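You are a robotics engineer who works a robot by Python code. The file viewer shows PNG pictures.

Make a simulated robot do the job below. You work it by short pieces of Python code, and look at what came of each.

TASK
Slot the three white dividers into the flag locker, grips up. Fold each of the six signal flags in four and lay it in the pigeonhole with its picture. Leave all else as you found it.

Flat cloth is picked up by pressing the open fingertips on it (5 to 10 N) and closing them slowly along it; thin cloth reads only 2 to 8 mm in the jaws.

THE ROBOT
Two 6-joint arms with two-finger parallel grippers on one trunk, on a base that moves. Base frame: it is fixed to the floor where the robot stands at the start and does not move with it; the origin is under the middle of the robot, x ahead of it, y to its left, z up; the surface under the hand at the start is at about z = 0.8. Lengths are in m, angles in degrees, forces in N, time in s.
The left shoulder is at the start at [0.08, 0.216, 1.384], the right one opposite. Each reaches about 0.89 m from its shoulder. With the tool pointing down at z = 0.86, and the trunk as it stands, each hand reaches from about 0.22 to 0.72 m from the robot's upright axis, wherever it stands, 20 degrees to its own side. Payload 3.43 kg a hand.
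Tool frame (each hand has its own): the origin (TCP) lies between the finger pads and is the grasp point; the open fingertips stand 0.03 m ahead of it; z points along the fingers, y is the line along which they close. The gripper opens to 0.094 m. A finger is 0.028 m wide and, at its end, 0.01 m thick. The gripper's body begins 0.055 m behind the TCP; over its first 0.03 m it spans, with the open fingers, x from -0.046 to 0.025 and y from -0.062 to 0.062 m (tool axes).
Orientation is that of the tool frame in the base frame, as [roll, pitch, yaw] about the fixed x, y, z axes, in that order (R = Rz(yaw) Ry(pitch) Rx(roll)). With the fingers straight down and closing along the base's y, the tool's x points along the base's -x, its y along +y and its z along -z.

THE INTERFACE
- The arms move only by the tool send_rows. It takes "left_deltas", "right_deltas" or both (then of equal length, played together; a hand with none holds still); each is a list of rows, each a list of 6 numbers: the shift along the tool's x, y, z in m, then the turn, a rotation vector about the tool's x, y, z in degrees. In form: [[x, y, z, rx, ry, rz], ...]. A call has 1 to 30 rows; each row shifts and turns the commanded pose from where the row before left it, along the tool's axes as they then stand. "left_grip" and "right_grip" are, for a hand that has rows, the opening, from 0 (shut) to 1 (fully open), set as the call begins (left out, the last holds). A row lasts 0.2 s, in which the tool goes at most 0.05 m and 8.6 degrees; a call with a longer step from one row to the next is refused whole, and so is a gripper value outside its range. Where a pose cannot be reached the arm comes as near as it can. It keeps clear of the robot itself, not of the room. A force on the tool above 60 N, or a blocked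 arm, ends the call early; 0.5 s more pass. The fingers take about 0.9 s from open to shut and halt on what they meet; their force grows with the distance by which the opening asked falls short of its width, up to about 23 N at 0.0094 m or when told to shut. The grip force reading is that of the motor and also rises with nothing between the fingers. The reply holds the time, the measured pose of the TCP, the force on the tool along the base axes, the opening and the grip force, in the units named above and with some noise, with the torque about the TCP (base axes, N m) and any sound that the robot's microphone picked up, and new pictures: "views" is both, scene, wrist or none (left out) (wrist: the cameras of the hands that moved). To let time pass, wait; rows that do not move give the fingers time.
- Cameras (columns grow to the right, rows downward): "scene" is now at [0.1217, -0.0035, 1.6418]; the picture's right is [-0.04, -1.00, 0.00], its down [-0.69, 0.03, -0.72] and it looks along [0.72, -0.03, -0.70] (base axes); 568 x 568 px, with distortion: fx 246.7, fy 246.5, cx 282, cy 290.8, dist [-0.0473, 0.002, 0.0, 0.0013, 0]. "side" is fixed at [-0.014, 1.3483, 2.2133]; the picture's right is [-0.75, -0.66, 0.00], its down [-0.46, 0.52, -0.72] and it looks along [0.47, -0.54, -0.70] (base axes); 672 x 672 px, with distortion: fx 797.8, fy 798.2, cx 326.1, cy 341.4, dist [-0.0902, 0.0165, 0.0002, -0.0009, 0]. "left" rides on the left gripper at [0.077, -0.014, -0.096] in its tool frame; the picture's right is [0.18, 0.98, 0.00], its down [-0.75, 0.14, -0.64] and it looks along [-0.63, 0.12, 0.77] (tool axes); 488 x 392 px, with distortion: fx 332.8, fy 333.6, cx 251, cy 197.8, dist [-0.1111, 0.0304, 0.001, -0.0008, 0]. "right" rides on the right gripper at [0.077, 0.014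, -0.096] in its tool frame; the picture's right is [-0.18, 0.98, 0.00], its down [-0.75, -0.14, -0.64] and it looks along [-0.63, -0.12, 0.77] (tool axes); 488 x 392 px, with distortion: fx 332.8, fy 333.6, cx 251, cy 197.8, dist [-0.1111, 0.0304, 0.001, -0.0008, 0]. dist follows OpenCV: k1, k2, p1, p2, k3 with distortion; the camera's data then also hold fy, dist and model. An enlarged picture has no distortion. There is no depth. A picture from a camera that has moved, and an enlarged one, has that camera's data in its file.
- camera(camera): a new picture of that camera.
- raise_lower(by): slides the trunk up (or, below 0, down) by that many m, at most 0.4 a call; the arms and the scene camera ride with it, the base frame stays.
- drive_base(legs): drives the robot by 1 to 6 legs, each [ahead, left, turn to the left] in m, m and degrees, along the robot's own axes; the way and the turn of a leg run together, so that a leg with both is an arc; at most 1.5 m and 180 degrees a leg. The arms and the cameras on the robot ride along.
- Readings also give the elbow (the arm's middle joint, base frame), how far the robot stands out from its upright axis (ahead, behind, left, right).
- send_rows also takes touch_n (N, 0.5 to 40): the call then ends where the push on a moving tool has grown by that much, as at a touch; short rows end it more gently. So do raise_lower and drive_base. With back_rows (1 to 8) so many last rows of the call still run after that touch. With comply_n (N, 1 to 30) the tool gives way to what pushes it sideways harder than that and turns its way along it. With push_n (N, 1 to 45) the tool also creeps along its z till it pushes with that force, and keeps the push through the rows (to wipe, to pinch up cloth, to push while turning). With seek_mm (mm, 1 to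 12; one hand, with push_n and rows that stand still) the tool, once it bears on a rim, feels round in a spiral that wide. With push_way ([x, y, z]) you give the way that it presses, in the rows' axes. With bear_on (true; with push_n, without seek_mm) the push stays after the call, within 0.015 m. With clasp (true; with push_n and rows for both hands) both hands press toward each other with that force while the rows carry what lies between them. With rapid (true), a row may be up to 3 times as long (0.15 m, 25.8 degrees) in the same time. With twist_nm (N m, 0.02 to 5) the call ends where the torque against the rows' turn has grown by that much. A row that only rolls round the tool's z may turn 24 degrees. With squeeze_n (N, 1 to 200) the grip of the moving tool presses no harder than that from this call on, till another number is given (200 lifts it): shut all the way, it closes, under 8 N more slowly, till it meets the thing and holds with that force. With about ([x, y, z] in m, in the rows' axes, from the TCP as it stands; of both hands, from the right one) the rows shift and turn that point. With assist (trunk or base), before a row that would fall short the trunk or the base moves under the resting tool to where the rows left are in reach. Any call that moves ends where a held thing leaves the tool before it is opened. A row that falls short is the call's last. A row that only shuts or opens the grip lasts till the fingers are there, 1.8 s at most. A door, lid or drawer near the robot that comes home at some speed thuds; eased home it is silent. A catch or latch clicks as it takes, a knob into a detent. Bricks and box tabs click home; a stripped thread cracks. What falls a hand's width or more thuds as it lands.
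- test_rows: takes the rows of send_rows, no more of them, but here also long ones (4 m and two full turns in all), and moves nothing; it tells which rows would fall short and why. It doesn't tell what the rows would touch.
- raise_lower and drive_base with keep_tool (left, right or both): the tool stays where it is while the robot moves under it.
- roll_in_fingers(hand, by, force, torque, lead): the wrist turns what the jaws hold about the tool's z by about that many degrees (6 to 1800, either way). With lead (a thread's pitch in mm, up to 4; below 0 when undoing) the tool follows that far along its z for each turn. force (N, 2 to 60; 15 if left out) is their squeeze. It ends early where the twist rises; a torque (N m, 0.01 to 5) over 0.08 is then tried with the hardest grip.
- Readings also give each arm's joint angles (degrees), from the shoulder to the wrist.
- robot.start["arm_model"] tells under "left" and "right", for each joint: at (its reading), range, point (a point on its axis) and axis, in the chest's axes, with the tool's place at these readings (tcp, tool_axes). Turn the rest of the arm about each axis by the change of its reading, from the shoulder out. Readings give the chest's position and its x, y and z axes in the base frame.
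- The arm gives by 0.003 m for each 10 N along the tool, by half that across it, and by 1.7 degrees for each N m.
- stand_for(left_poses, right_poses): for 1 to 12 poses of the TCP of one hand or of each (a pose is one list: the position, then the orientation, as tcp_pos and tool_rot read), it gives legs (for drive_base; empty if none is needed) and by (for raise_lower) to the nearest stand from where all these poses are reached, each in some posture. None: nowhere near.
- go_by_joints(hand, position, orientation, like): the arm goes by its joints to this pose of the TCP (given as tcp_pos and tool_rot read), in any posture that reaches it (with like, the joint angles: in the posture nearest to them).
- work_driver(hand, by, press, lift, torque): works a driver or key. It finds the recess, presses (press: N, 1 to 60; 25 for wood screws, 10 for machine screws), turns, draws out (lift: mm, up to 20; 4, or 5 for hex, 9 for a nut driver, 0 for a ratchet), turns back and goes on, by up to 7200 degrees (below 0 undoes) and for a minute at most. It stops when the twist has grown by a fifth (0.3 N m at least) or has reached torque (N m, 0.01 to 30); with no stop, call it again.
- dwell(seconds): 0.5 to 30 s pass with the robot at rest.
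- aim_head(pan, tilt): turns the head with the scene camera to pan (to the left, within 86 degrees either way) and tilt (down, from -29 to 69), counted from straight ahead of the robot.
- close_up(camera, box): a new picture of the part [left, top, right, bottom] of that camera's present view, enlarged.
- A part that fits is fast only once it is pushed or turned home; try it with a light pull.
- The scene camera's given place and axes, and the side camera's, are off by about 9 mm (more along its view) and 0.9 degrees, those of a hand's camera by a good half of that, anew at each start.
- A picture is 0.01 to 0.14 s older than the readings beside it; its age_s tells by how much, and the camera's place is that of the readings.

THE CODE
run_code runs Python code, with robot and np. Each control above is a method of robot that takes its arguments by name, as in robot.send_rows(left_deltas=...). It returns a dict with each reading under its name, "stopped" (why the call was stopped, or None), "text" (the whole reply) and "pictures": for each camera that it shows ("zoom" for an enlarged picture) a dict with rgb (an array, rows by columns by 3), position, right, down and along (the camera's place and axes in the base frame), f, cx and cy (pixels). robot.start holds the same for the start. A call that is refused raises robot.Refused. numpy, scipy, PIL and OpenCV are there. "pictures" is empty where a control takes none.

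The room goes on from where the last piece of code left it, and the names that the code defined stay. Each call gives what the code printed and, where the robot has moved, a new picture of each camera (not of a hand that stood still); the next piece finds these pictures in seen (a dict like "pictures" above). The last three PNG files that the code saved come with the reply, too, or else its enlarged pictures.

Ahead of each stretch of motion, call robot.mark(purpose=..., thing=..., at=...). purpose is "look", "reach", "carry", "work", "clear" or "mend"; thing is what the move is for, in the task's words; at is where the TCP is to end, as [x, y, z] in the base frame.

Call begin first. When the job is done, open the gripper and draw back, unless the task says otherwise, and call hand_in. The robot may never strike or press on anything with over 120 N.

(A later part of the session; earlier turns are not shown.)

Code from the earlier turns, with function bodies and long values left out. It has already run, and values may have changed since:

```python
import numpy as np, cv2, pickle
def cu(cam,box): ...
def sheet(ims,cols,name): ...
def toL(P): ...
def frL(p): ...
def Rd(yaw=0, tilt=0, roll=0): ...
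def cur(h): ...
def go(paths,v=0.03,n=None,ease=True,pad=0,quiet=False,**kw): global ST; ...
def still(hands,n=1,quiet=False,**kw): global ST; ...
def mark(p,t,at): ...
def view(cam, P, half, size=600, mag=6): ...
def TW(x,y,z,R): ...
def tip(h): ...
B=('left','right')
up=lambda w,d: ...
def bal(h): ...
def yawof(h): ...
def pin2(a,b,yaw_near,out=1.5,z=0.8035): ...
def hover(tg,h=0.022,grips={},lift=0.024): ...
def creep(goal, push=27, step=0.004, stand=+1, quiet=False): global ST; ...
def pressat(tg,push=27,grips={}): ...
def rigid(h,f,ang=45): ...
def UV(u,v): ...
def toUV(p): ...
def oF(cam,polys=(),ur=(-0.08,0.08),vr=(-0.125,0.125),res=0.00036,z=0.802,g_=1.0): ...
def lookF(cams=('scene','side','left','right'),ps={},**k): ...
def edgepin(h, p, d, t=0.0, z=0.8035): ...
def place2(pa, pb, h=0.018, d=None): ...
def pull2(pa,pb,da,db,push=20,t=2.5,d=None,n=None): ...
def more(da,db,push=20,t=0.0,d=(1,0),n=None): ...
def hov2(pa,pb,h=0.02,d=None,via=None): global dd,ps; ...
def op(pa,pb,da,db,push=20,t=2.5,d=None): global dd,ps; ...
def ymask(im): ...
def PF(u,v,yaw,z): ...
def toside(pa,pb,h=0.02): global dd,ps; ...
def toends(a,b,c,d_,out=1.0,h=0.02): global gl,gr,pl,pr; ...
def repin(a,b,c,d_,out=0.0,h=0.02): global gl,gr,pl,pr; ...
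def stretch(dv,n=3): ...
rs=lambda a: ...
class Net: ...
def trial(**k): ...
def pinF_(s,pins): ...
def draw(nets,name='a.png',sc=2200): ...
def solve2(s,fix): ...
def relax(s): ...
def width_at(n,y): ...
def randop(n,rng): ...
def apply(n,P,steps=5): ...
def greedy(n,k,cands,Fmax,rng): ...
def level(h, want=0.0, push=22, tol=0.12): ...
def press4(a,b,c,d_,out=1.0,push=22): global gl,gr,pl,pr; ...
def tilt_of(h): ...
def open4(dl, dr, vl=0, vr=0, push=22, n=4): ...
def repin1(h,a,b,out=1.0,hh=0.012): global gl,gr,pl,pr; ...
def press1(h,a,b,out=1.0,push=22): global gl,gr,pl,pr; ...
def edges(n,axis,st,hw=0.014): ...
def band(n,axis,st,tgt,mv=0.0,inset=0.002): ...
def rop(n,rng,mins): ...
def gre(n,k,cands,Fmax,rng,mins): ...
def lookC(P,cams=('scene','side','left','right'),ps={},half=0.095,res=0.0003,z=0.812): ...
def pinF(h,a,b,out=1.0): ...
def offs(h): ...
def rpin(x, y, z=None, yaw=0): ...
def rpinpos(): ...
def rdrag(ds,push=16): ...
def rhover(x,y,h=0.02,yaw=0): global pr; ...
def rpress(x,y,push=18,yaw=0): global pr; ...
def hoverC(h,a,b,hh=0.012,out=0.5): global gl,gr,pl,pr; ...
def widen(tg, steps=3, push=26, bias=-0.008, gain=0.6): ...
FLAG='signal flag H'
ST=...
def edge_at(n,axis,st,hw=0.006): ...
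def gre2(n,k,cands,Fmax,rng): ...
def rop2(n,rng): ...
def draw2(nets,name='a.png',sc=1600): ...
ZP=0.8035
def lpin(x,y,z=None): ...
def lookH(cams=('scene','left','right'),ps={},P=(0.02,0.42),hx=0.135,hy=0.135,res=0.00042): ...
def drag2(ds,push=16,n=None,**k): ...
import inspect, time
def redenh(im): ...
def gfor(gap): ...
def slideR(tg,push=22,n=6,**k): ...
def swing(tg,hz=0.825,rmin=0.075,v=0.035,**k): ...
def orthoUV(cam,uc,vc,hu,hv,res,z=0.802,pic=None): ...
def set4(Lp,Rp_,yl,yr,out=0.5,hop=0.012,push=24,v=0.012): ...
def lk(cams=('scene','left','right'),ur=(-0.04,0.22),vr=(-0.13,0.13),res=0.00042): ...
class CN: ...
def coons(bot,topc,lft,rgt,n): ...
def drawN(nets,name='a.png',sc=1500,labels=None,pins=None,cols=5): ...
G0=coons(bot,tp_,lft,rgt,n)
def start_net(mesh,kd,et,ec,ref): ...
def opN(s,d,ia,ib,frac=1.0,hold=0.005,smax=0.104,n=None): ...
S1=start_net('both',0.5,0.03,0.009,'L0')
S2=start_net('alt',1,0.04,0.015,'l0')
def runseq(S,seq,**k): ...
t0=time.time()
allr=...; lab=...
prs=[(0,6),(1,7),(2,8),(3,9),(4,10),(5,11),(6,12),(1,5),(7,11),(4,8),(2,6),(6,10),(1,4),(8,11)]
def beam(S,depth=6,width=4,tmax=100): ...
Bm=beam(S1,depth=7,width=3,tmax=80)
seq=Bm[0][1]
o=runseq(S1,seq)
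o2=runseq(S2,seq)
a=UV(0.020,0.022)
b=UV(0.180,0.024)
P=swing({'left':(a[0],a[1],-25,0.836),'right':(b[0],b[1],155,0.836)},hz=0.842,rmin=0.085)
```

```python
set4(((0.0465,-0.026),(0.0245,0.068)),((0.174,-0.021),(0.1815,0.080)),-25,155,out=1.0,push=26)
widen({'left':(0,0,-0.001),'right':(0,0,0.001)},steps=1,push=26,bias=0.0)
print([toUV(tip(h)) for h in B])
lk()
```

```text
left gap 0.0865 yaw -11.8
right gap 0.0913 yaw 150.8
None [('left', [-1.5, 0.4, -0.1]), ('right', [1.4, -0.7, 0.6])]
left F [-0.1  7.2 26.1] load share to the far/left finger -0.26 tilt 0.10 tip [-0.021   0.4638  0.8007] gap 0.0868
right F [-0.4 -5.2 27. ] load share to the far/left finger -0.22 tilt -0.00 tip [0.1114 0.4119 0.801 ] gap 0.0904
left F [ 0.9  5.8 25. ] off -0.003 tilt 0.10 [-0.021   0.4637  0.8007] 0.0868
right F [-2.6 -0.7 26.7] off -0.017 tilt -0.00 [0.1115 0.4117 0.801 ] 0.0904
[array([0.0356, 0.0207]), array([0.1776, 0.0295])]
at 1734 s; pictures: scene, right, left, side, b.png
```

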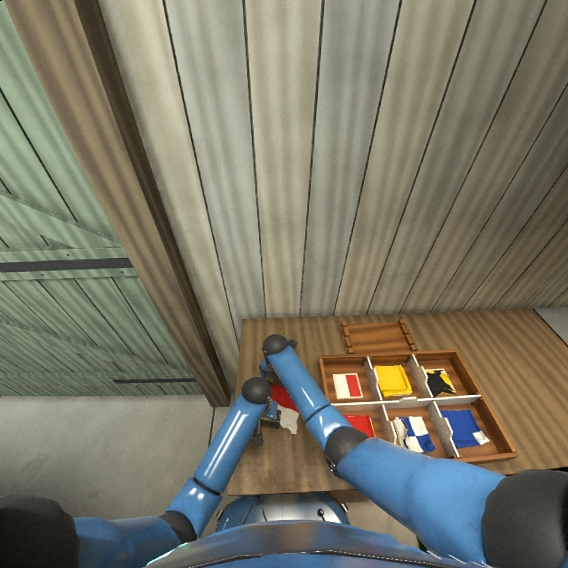

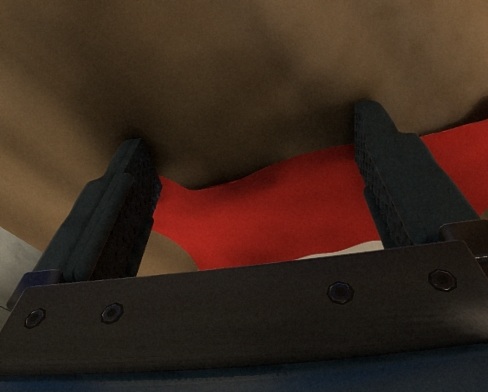

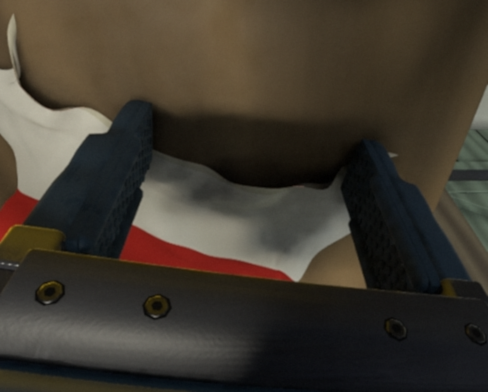

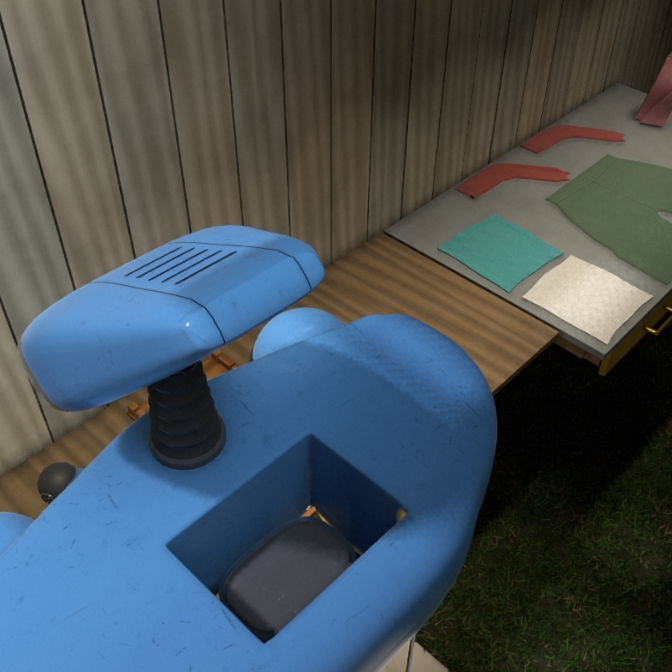

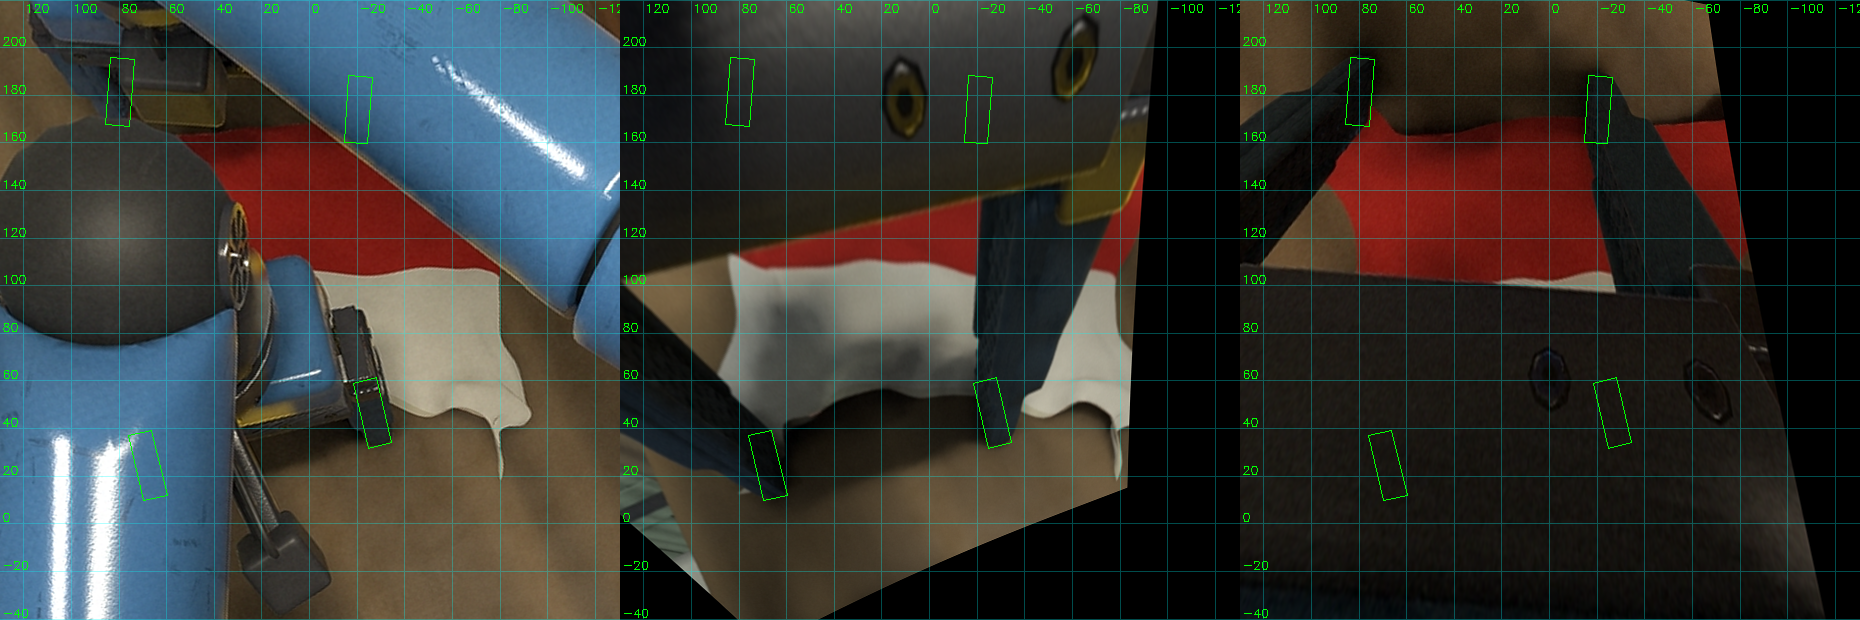

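```python
l=UV(0.005,0.025); r_=UV(0.207,0.030)
slideR({'left':(l[0],l[1],-8),'right':(r_[0],r_[1],1)},push=27,n=8,left_grip=1.0,right_grip=1.0)
print([toUV(tip(h)) for h in B])
lk(ur=(-0.03,0.24))
```

```text
left F [ 7.7 -5.9 26.2] load share to the far/left finger 0.50 tilt 0.10 tip [-0.0438  0.4776  0.8006] gap 0.0936
right F [-6.7  4.5 26.5] load share to the far/left finger -0.36 tilt 0.00 tip [0.1376 0.4015 0.8009] gap 0.0938
[array([0.0091, 0.0237]), array([0.2056, 0.0314])]
at 1736 s; pictures: scene, right, left, side, b.png
```

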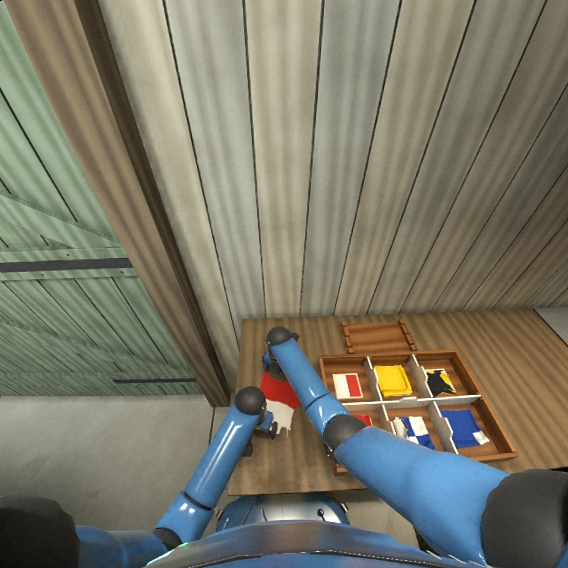

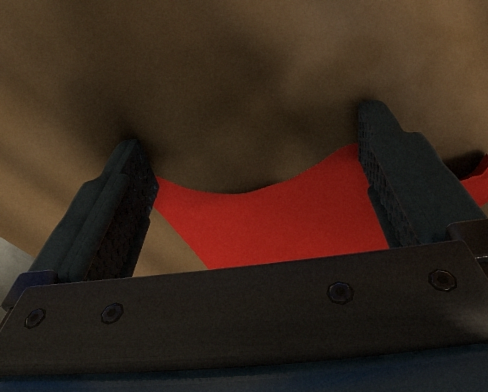

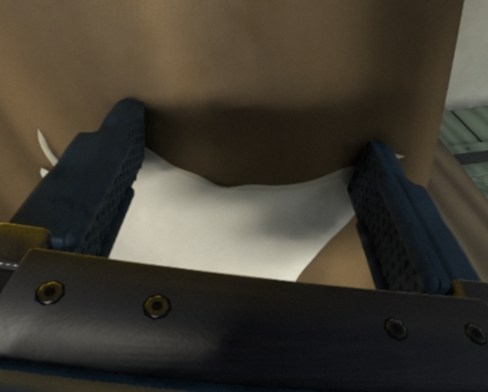

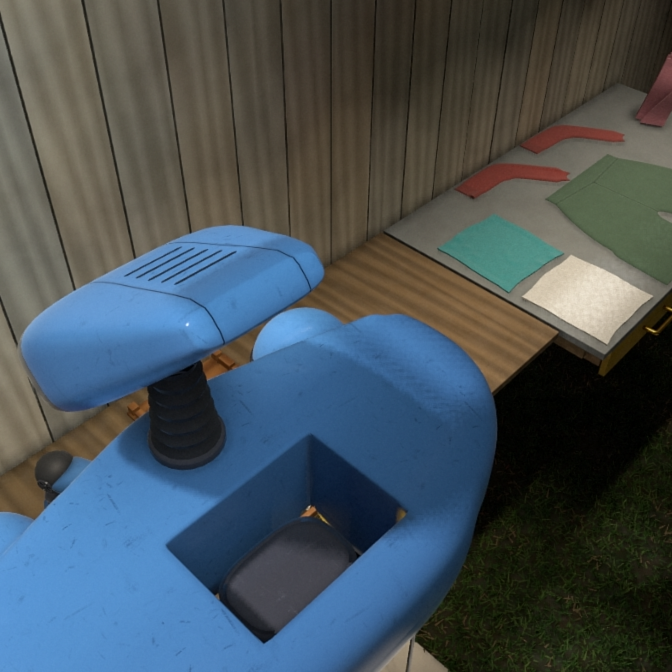

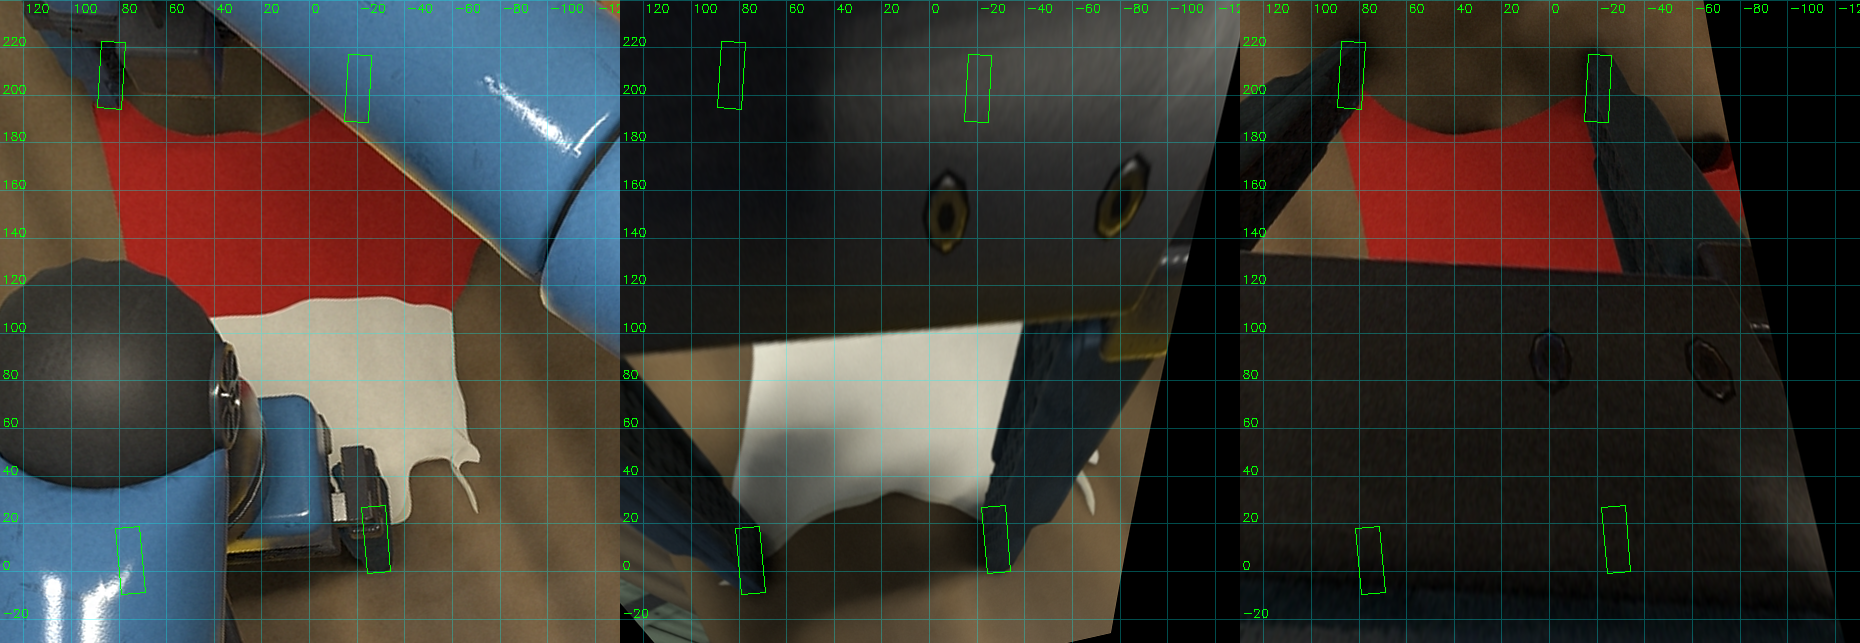

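```python
l=UV(-0.006,0.024); r_=UV(0.220,0.031)
slideR({'left':(l[0],l[1],-3),'right':(r_[0],r_[1],2)},push=27,n=5)
print([toUV(tip(h)) for h in B])
lk(ur=(-0.03,0.24))
```

```text
left F [11.9 -5.5 24.4] load share to the far/left finger 0.31 tilt 0.10 tip [-0.0566  0.4842  0.8005] gap 0.0936
right F [-9.5  7.4 27.3] load share to the far/left finger -0.32 tilt 0.00 tip [0.1492 0.3963 0.8009] gap 0.0936
[array([-0.0054,  0.0242]), array([0.2184, 0.0316])]
at 1738 s; pictures: scene, right, left, side, b.png
```

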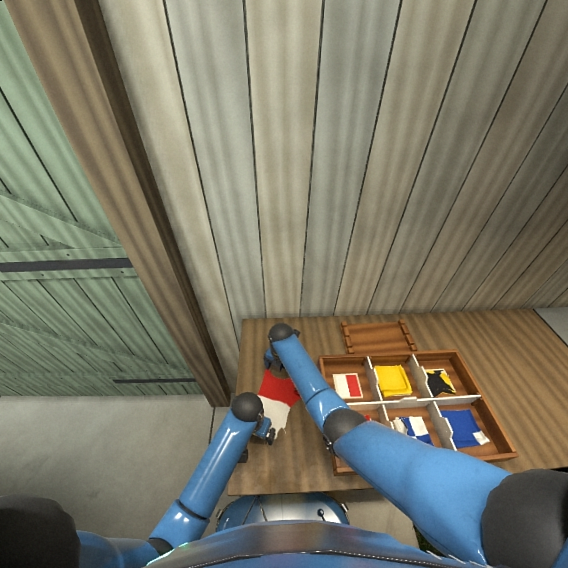

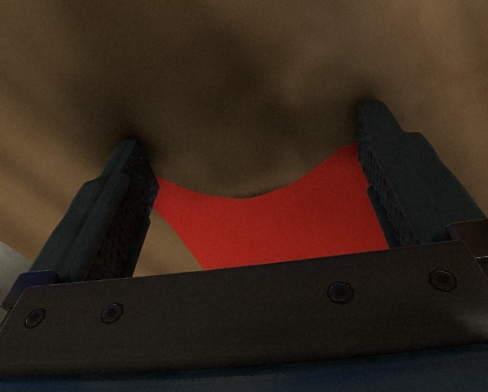

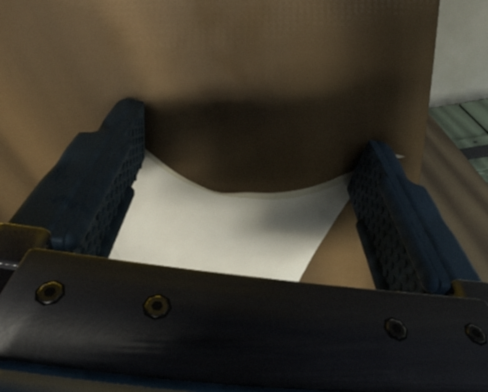

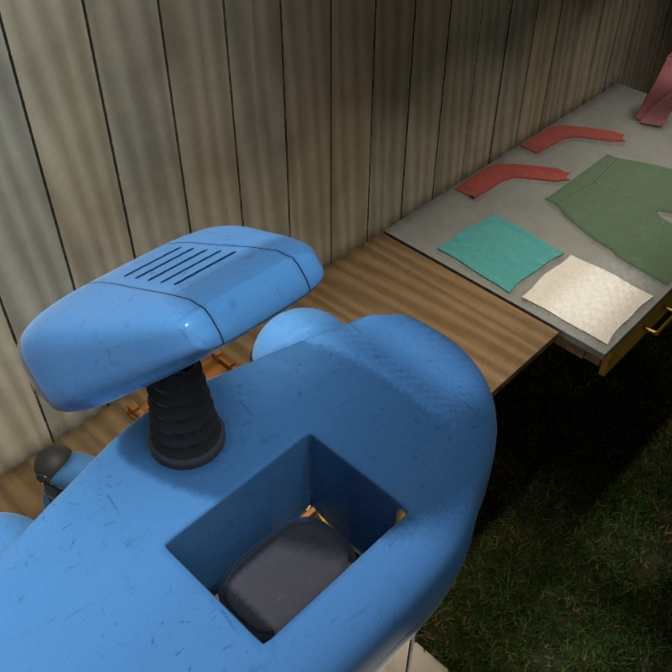

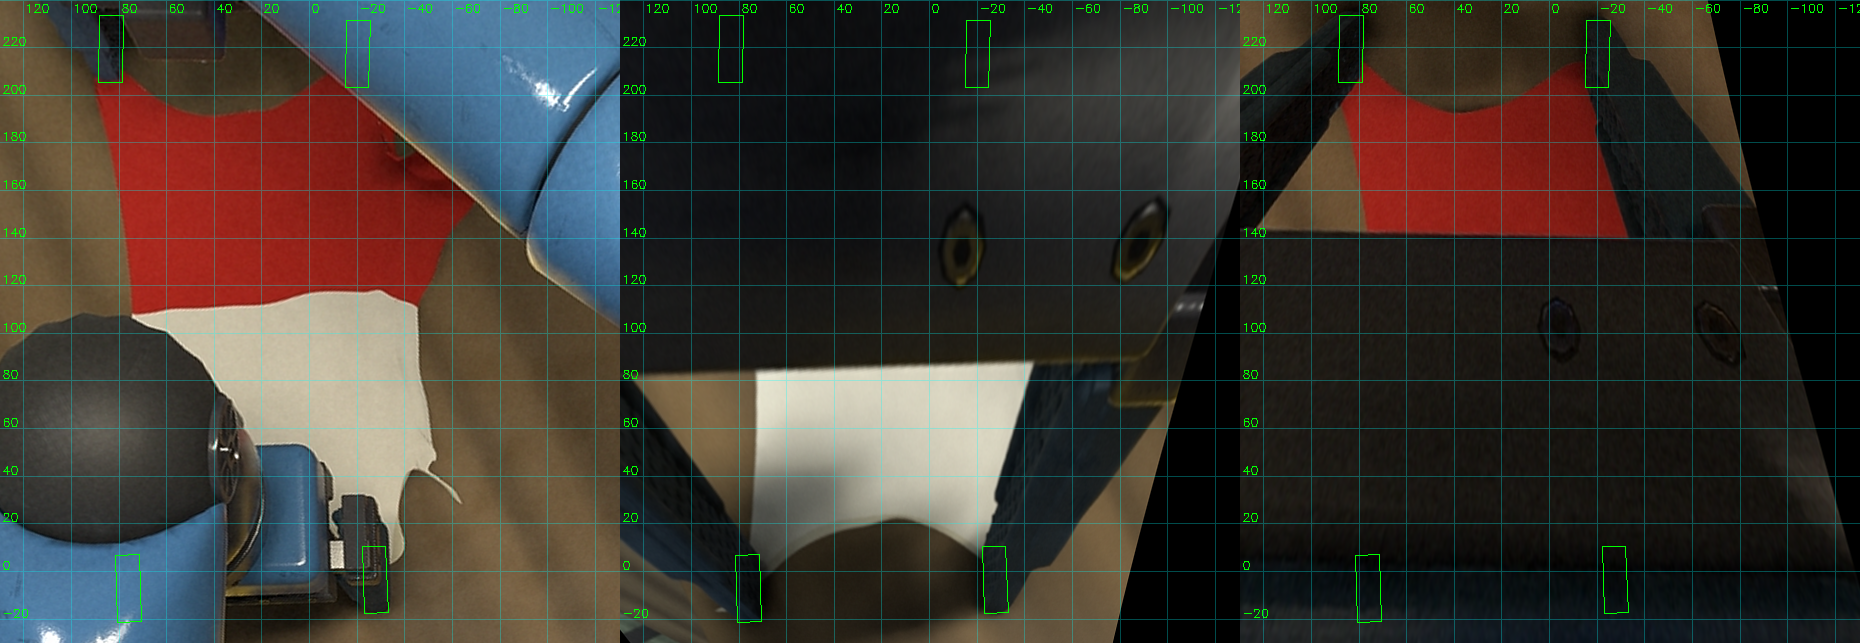

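```python
def hist(mesh,kd,et,ec,ref,floor=0.15,Lu=0.215,Lv=0.21):
    s=CN(G0,mesh,et,ec,kd,ref,Lu=Lu,Lv=Lv,floor=floor); I=s.I
    s.pull([(I[3,-2:],(0.001,0.050)),(I[3,:2],(0,-0.047)),(I[9,-2:],(0,0.060)),(I[9,:2],(0,-0.059))],n=14); G=s.G()
    o1=((G[-1,6,0]-G[0,6,0])*1e3,(G[6,-1,1]-G[6,0,1])*1e3); s.relax(); G=s.G(); o2=(G[6,-1,1]-G[6,0,1])*1e3
    p=[I[:2,4],I[:2,11],I[-2:,5],I[-2:,11]]
    t=[(0.005,-0.027),(0.0,0.077),(0.208,-0.020),(0.210,0.083)]
    s.P+=np.array([0.105,0])-G[6].mean(0)
    s.pull([(a_,np.array(b_)-s.P[a_].mean(0)+np.array([0.003 if b_[0]<0.1 else -0.003,0])) for a_,b_ in zip(p,t)],n=12); G=s.G()
    return s,o1,o2,((G[6,-1,1]-G[6,0,1])*1e3,G[6,0,1]*1e3,(G[-1,8,0]-G[0,8,0])*1e3)
res=[];lab=[]
for a_ in [('both',0.5,0.03,0.009,'L0'),('both',0.5,0.03,0.003,'L0'),('both',1,0.03,0.003,'L0'),('both',1,0.03,0.008,'L0'),('alt',1,0.03,0.003,'L0'),('alt',1,0.03,0.008,'l0'),('both',0.5,0.03,0.003,'L0',0.05),('d1',1,0.03,0.005,'L0'),('d2',1,0.03,0.005,'L0'),('alt',1,0.05,0.002,'L0')]:
    s,o1,o2,o3=hist(*a_); print(a_,np.round(o1),'(112,173)',round(o2),'(160)',np.round(o3),'(120,-45,170)')
    res.append(s); lab.append(str(a_))
drawN(res,labels=lab)
```

```text
('both', 0.5, 0.03, 0.009, 'L0') [116. 166.] (112,173) 158 (160) [133. -55. 170.] (120,-45,170)
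('both', 0.5, 0.03, 0.003, 'L0') [ 89. 166.] (112,173) 158 (160) [114. -41. 164.] (120,-45,170)
('both', 1, 0.03, 0.003, 'L0') [ 81. 165.] (112,173) 157 (160) [106. -35. 161.] (120,-45,170)
('both', 1, 0.03, 0.008, 'L0') [ 91. 165.] (112,173) 157 (160) [117. -43. 166.] (120,-45,170)
('alt', 1, 0.03, 0.003, 'L0') [ 89. 166.] (112,173) 158 (160) [117. -43. 171.] (120,-45,170)
('alt', 1, 0.03, 0.008, 'l0') [105. 166.] (112,173) 160 (160) [129. -53. 172.] (120,-45,170)
('both', 0.5, 0.03, 0.003, 'L0', 0.05) [ 89. 166.] (112,173) 158 (160) [114. -41. 164.] (120,-45,170)
('d1', 1, 0.03, 0.005, 'L0') [113. 165.] (112,173) 158 (160) [125. -47. 170.] (120,-45,170)
('d2', 1, 0.03, 0.005, 'L0') [117. 165.] (112,173) 157 (160) [124. -53. 173.] (120,-45,170)
('alt', 1, 0.05, 0.002, 'L0') [ 82. 161.] (112,173) 150 (160) [ 95. -27. 162.] (120,-45,170)
at 1738 s; pictures: a.png
```

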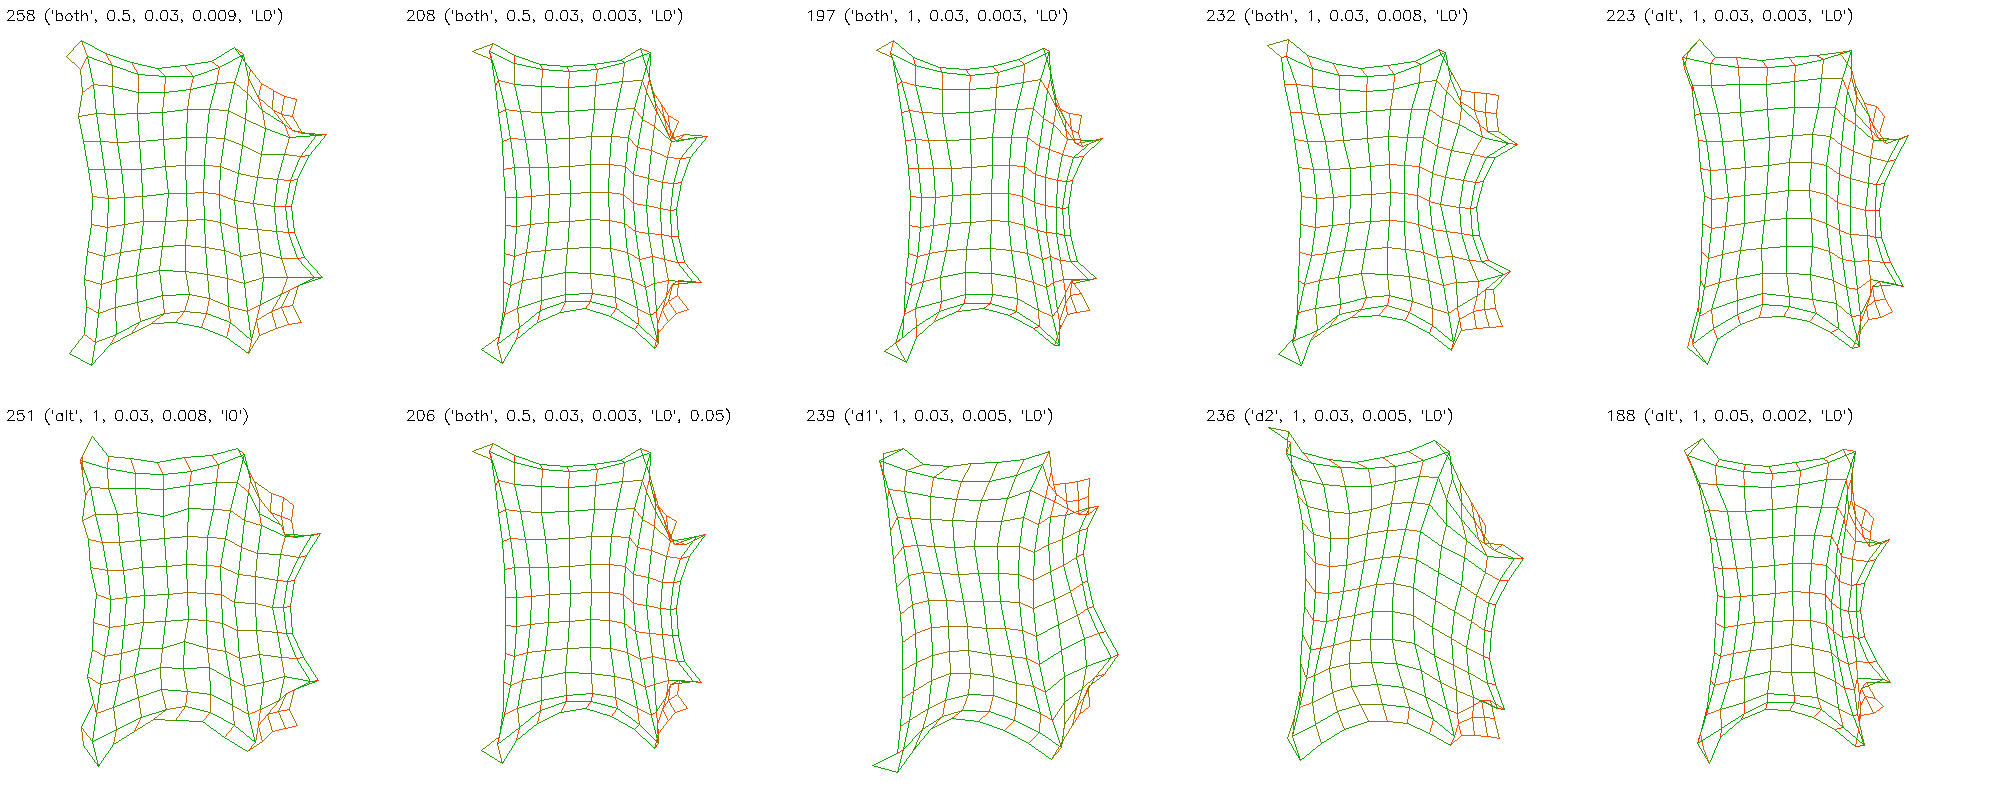

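```python
Ms=[hist('d2',1,0.03,0.004,'L0',Lu=0.208)[0],hist('both',0.5,0.03,0.005,'L0',Lu=0.208)[0]]
for s in Ms: s.relax()
print([round(s.area()) for s in Ms])
prs=[(0,6),(0,5),(1,7),(1,6),(2,8),(3,9),(4,10),(5,11),(6,12),(1,5),(7,11),(4,8),(0,4),(2,6)]
Bm=beam(Ms[0],depth=8,width=3,tmax=60); seqA=Bm[0][1]
Bm=beam(Ms[1],depth=8,width=3,tmax=60); seqB=Bm[0][1]
o=runseq(Ms[0],seqA); o2=runseq(Ms[1],seqB)
print([round(x.area()) for x in runseq(Ms[1],seqA)],[round(x.area()) for x in runseq(Ms[0],seqB)])
drawN(o[:5]+o[-1:]+o2[:5]+o2[-1:],labels=['']+[str(x[:2]) for x in seqA[:4]]+['end','']+[str(x[:2]) for x in seqB[:4]]+['end'],cols=4)
```

```text
[222, 216]
1 [241, 237, 229] [('v', (2, 8))] 3
2 [251, 248, 245] [('v', (2, 8)), ('u', (2, 8))] 14
3 [256, 255, 254] [('v', (0, 6)), ('u', (0, 6)), ('v', (6, 12))] 23
4 [261, 262, 258] [('v', (0, 6)), ('u', (0, 6)), ('v', (6, 12)), ('v', (7, 11))] 32
5 [263, 264, 264] [('v', (0, 6)), ('u', (0, 6)), ('v', (6, 12)), ('u', (1, 7)), ('v', (5, 11))] 40
6 [269, 268, 266] [('v', (0, 6)), ('u', (0, 6)), ('v', (6, 12)), ('u', (1, 7)), ('v', (5, 11)), ('u', (1, 6))] 49
7 [270, 267, 267] [('v', (0, 6)), ('u', (0, 6)), ('v', (6, 12)), ('u', (1, 7)), ('v', (5, 11)), ('u', (1, 6)), ('u', (1, 5))] 58
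8 [270, 268, 267] [('v', (0, 6)), ('u', (0, 6)), ('v', (6, 12)), ('u', (1, 7)), ('v', (5, 11)), ('u', (1, 6)), ('u', (1, 5)), ('u', (1, 5))] 67
1 [242, 241, 238] [('u', (1, 7))] 4
2 [263, 263, 262] [('u', (1, 7)), ('u', (0, 6))] 12
3 [274, 272, 272] [('u', (2, 8)), ('u', (1, 7)), ('v', (1, 7))] 20
4 [281, 280, 279] [('u', (2, 8)), ('u', (1, 7)), ('v', (1, 7)), ('v', (6, 12))] 27
5 [287, 286, 285] [('u', (2, 8)), ('u', (1, 7)), ('v', (1, 7)), ('v', (6, 12)), ('u', (6, 12))] 34
6 [292, 291, 291] [('u', (2, 8)), ('u', (1, 7)), ('v', (1, 7)), ('v', (6, 12)), ('v', (4, 10)), ('u', (6, 12))] 41
7 [296, 294, 294] [('u', (2, 8)), ('u', (1, 7)), ('v', (1, 7)), ('v', (6, 12)), ('v', (4, 10)), ('u', (6, 12)), ('u', (7, 11))] 48
8 [297, 297, 297] [('u', (2, 8)), ('u', (1, 7)), ('v', (1, 7)), ('v', (6, 12)), ('u', (6, 12)), ('v', (4, 10)), ('v', (1, 7)), ('v', (2, 8))] 56
[216, 235, 246, 255, 264, 272, 271, 271, 271] [222, 218, 224, 251, 245, 246, 269, 252, 249]
at 1738 s; pictures: a.png
```

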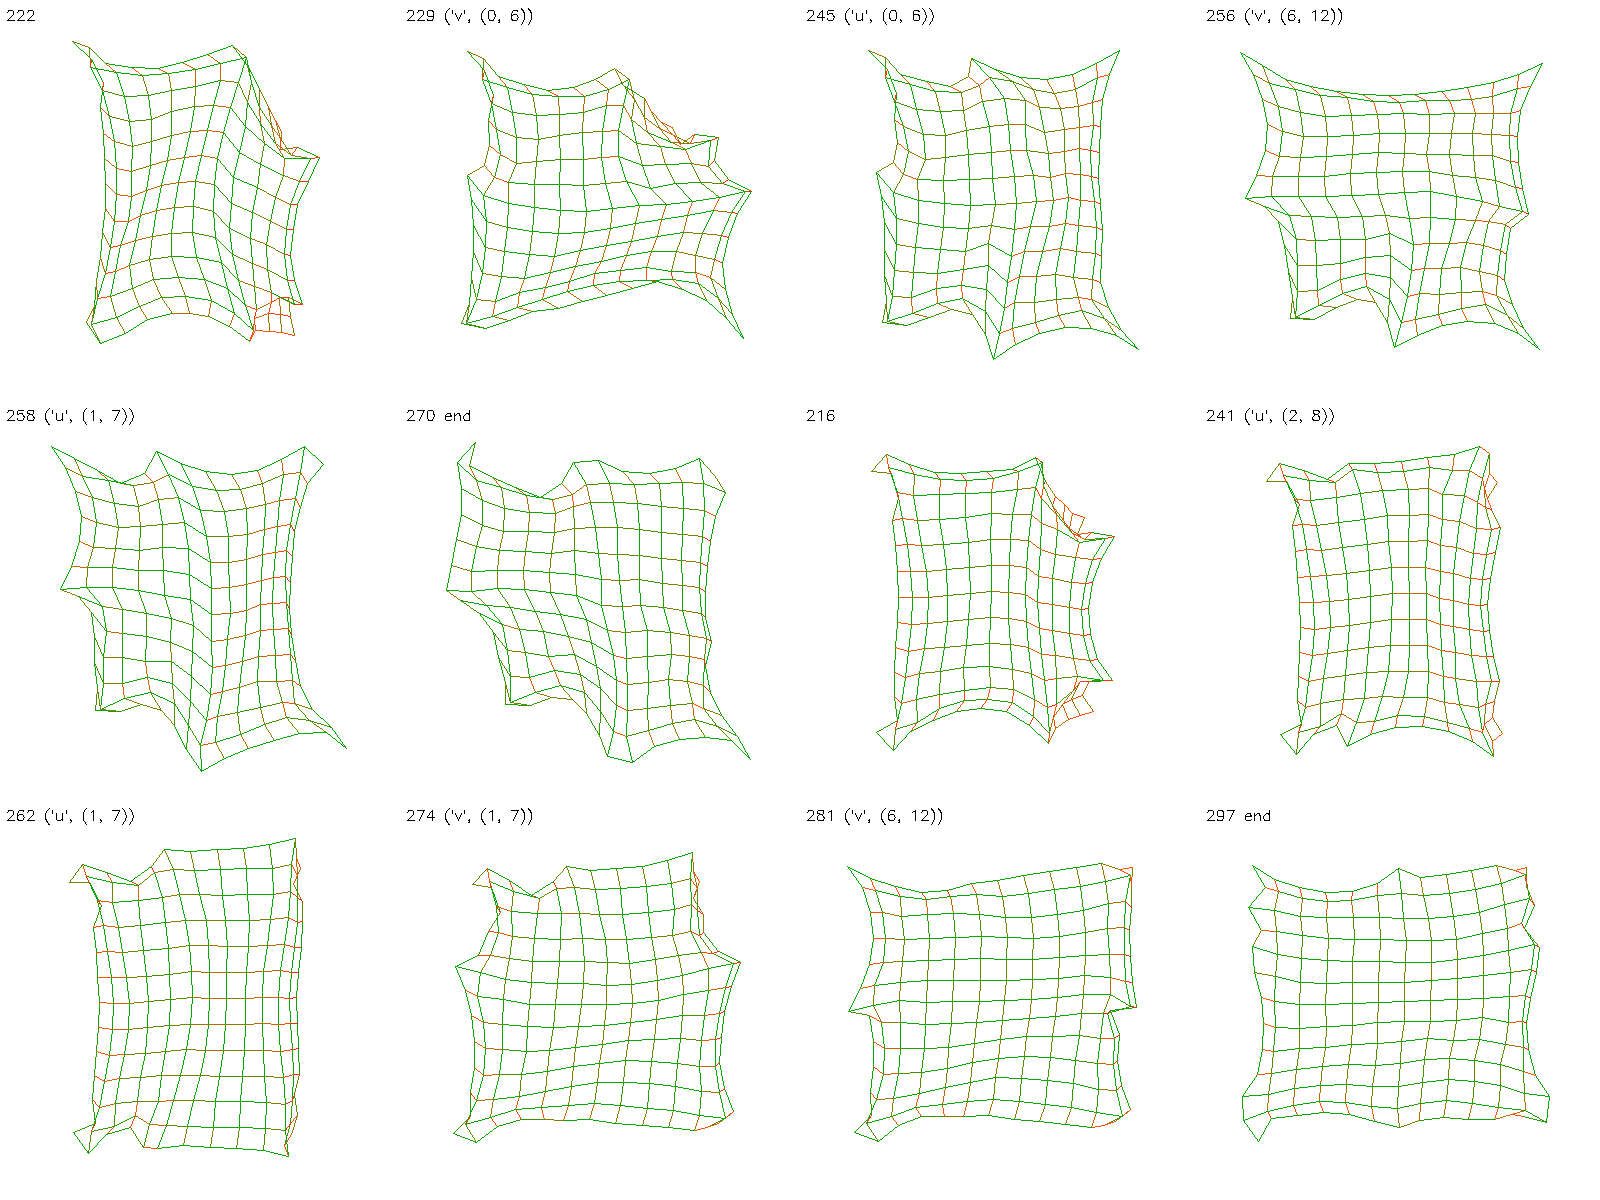

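```python
def hop(tg,z=0.838,v=0.025,**k):
    paths={}
    for h,(u,v_,yaw) in tg.items():
        t=tip(h); c=UV(u,v_); m_=t[:2]+(c-t[:2])*0.15
        paths[h]=[TW(m_[0],m_[1],t[2]+0.022,cur(h)[1]),TW(c[0],c[1],z,Rd(yaw))]
    mark('reach',FLAG,(c[0],c[1],z+0.015))
    go(paths,v=v,quiet=True,**k)
    print(ST['stopped'],[(toUV(tip(h)),round(tip(h)[2],3),round(yawof(h),1)) for h in B])
hop({'left':(0.0,-0.012,-20),'right':(0.212,-0.02,150)},left_grip=0.85,right_grip=0.95)
lk(ur=(-0.03,0.24))
```

```text
None [(array([-0.0048, -0.0099]), np.float64(0.824), np.float64(-20.0)), (array([ 0.2151, -0.0223]), np.float64(0.826), np.float64(-209.8))]
at 1740 s; pictures: scene, right, left, side, b.png
```

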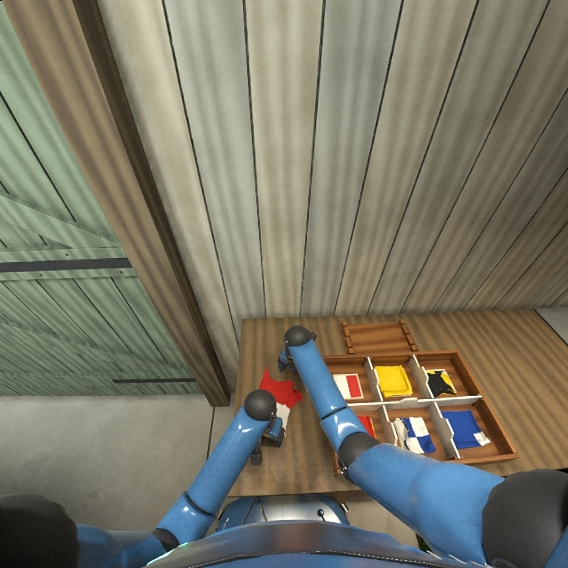

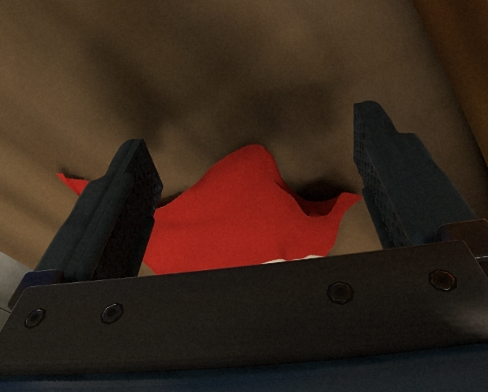

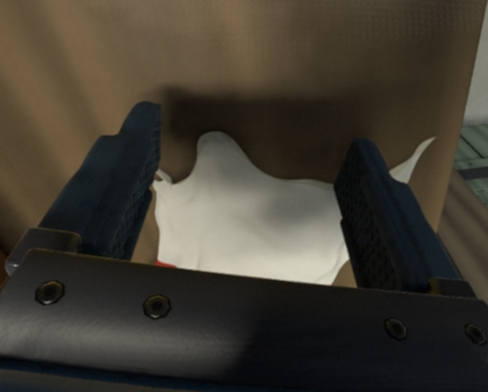

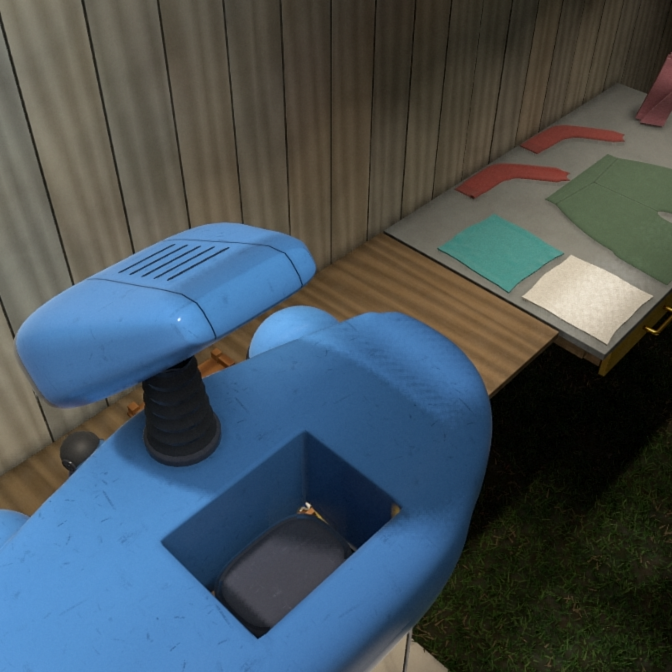

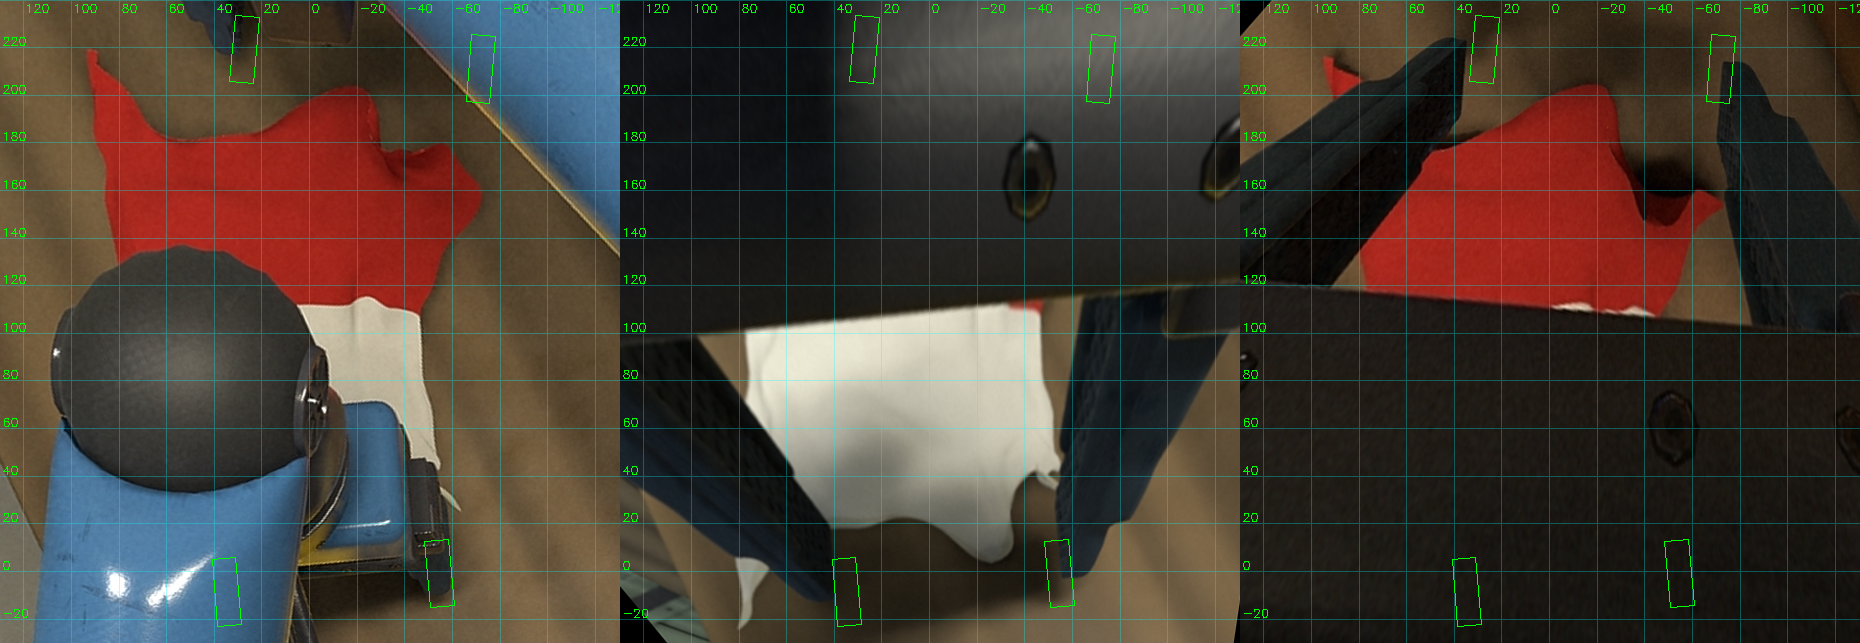

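```python
def vw(cam,uv,half,z=0.805,size=620):
    c=UV(*uv); return view(cam,frL(np.array([c[0],c[1],z])),half,size=size)
def img(x): return x['rgb'] if isinstance(x,dict) else x
i1=img(cu('right',[250,130,380,260])); i2=img(cu('left',[120,120,240,240]))
try:
    i3=img(vw('scene',(0.17,-0.045),0.05)); i4=img(vw('scene',(0.04,-0.05),0.05))
except Exception as e: print(e); i3=i4=np.zeros((620,620,3),np.uint8)
sheet([cv2.resize(redenh(i1),(620,620)),cv2.resize(redenh(i3),(620,620)),cv2.resize(i2,(620,620)),cv2.resize(i4,(620,620))],2,'a.png')
```

```text
at 1740 s; pictures: a.png
```

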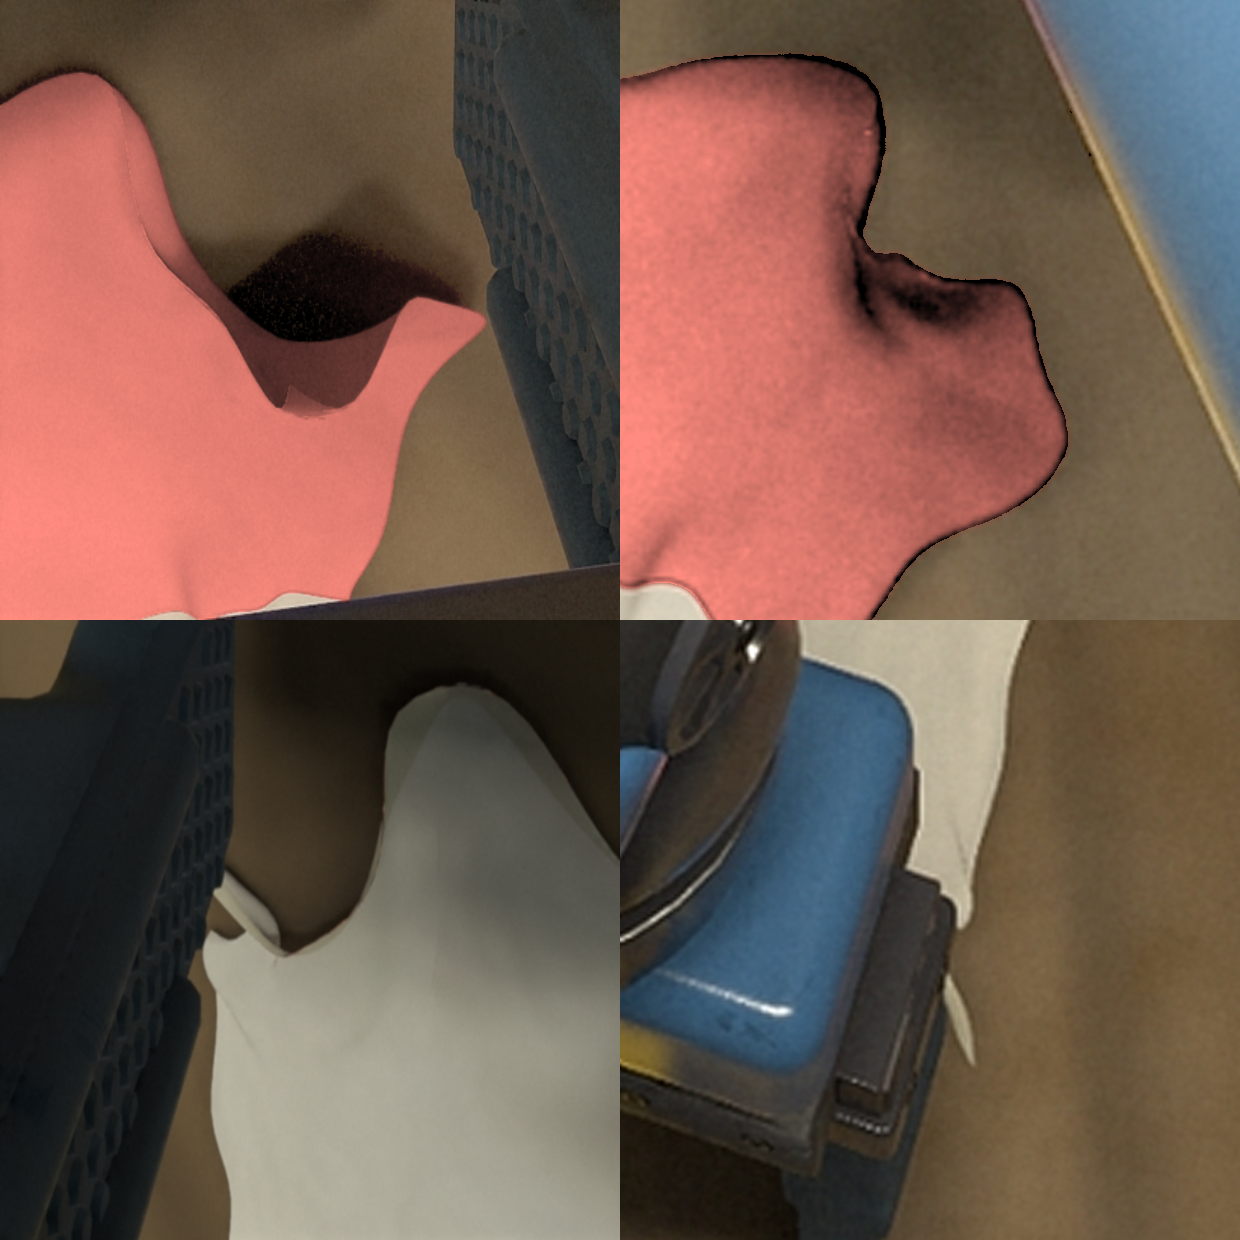

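```python
wl,gl,_=pin2(UV(0.0235,-0.056),UV(0.011,0.036),-25,out=0.8,z=ZP)
wr0,gr,_=pin2(UV(0.150,-0.049),UV(0.160,0.040),155,out=1.0,z=0.8085)
wr1,gr,_=pin2(UV(0.186,-0.050),UV(0.190,0.040),155,out=1.0,z=0.8055)
mark('reach',FLAG,toL(wr1[0]))
go({'left':[up(wl,0.012),wl],'right':[up(wr0,0.026),up(wr0,0.016)]},v=0.016,quiet=True,left_grip=gl,right_grip=gr)
print(ST['stopped'],ST['left_ft_force'],ST['right_ft_force'])
still(['left'],n=4,push_n=22,quiet=True); bal('left')
lk(ur=(-0.03,0.24))
```

```text
None [-0.4, 2.0, -2.1] [1.8, 0.4, -0.3]
left F [-5.8  3.1 22.8] load share to the far/left finger -0.02 tilt -0.10 tip [-0.0508  0.4429  0.8008] gap 0.0824
at 1743 s; pictures: scene, right, left, side, b.png
```

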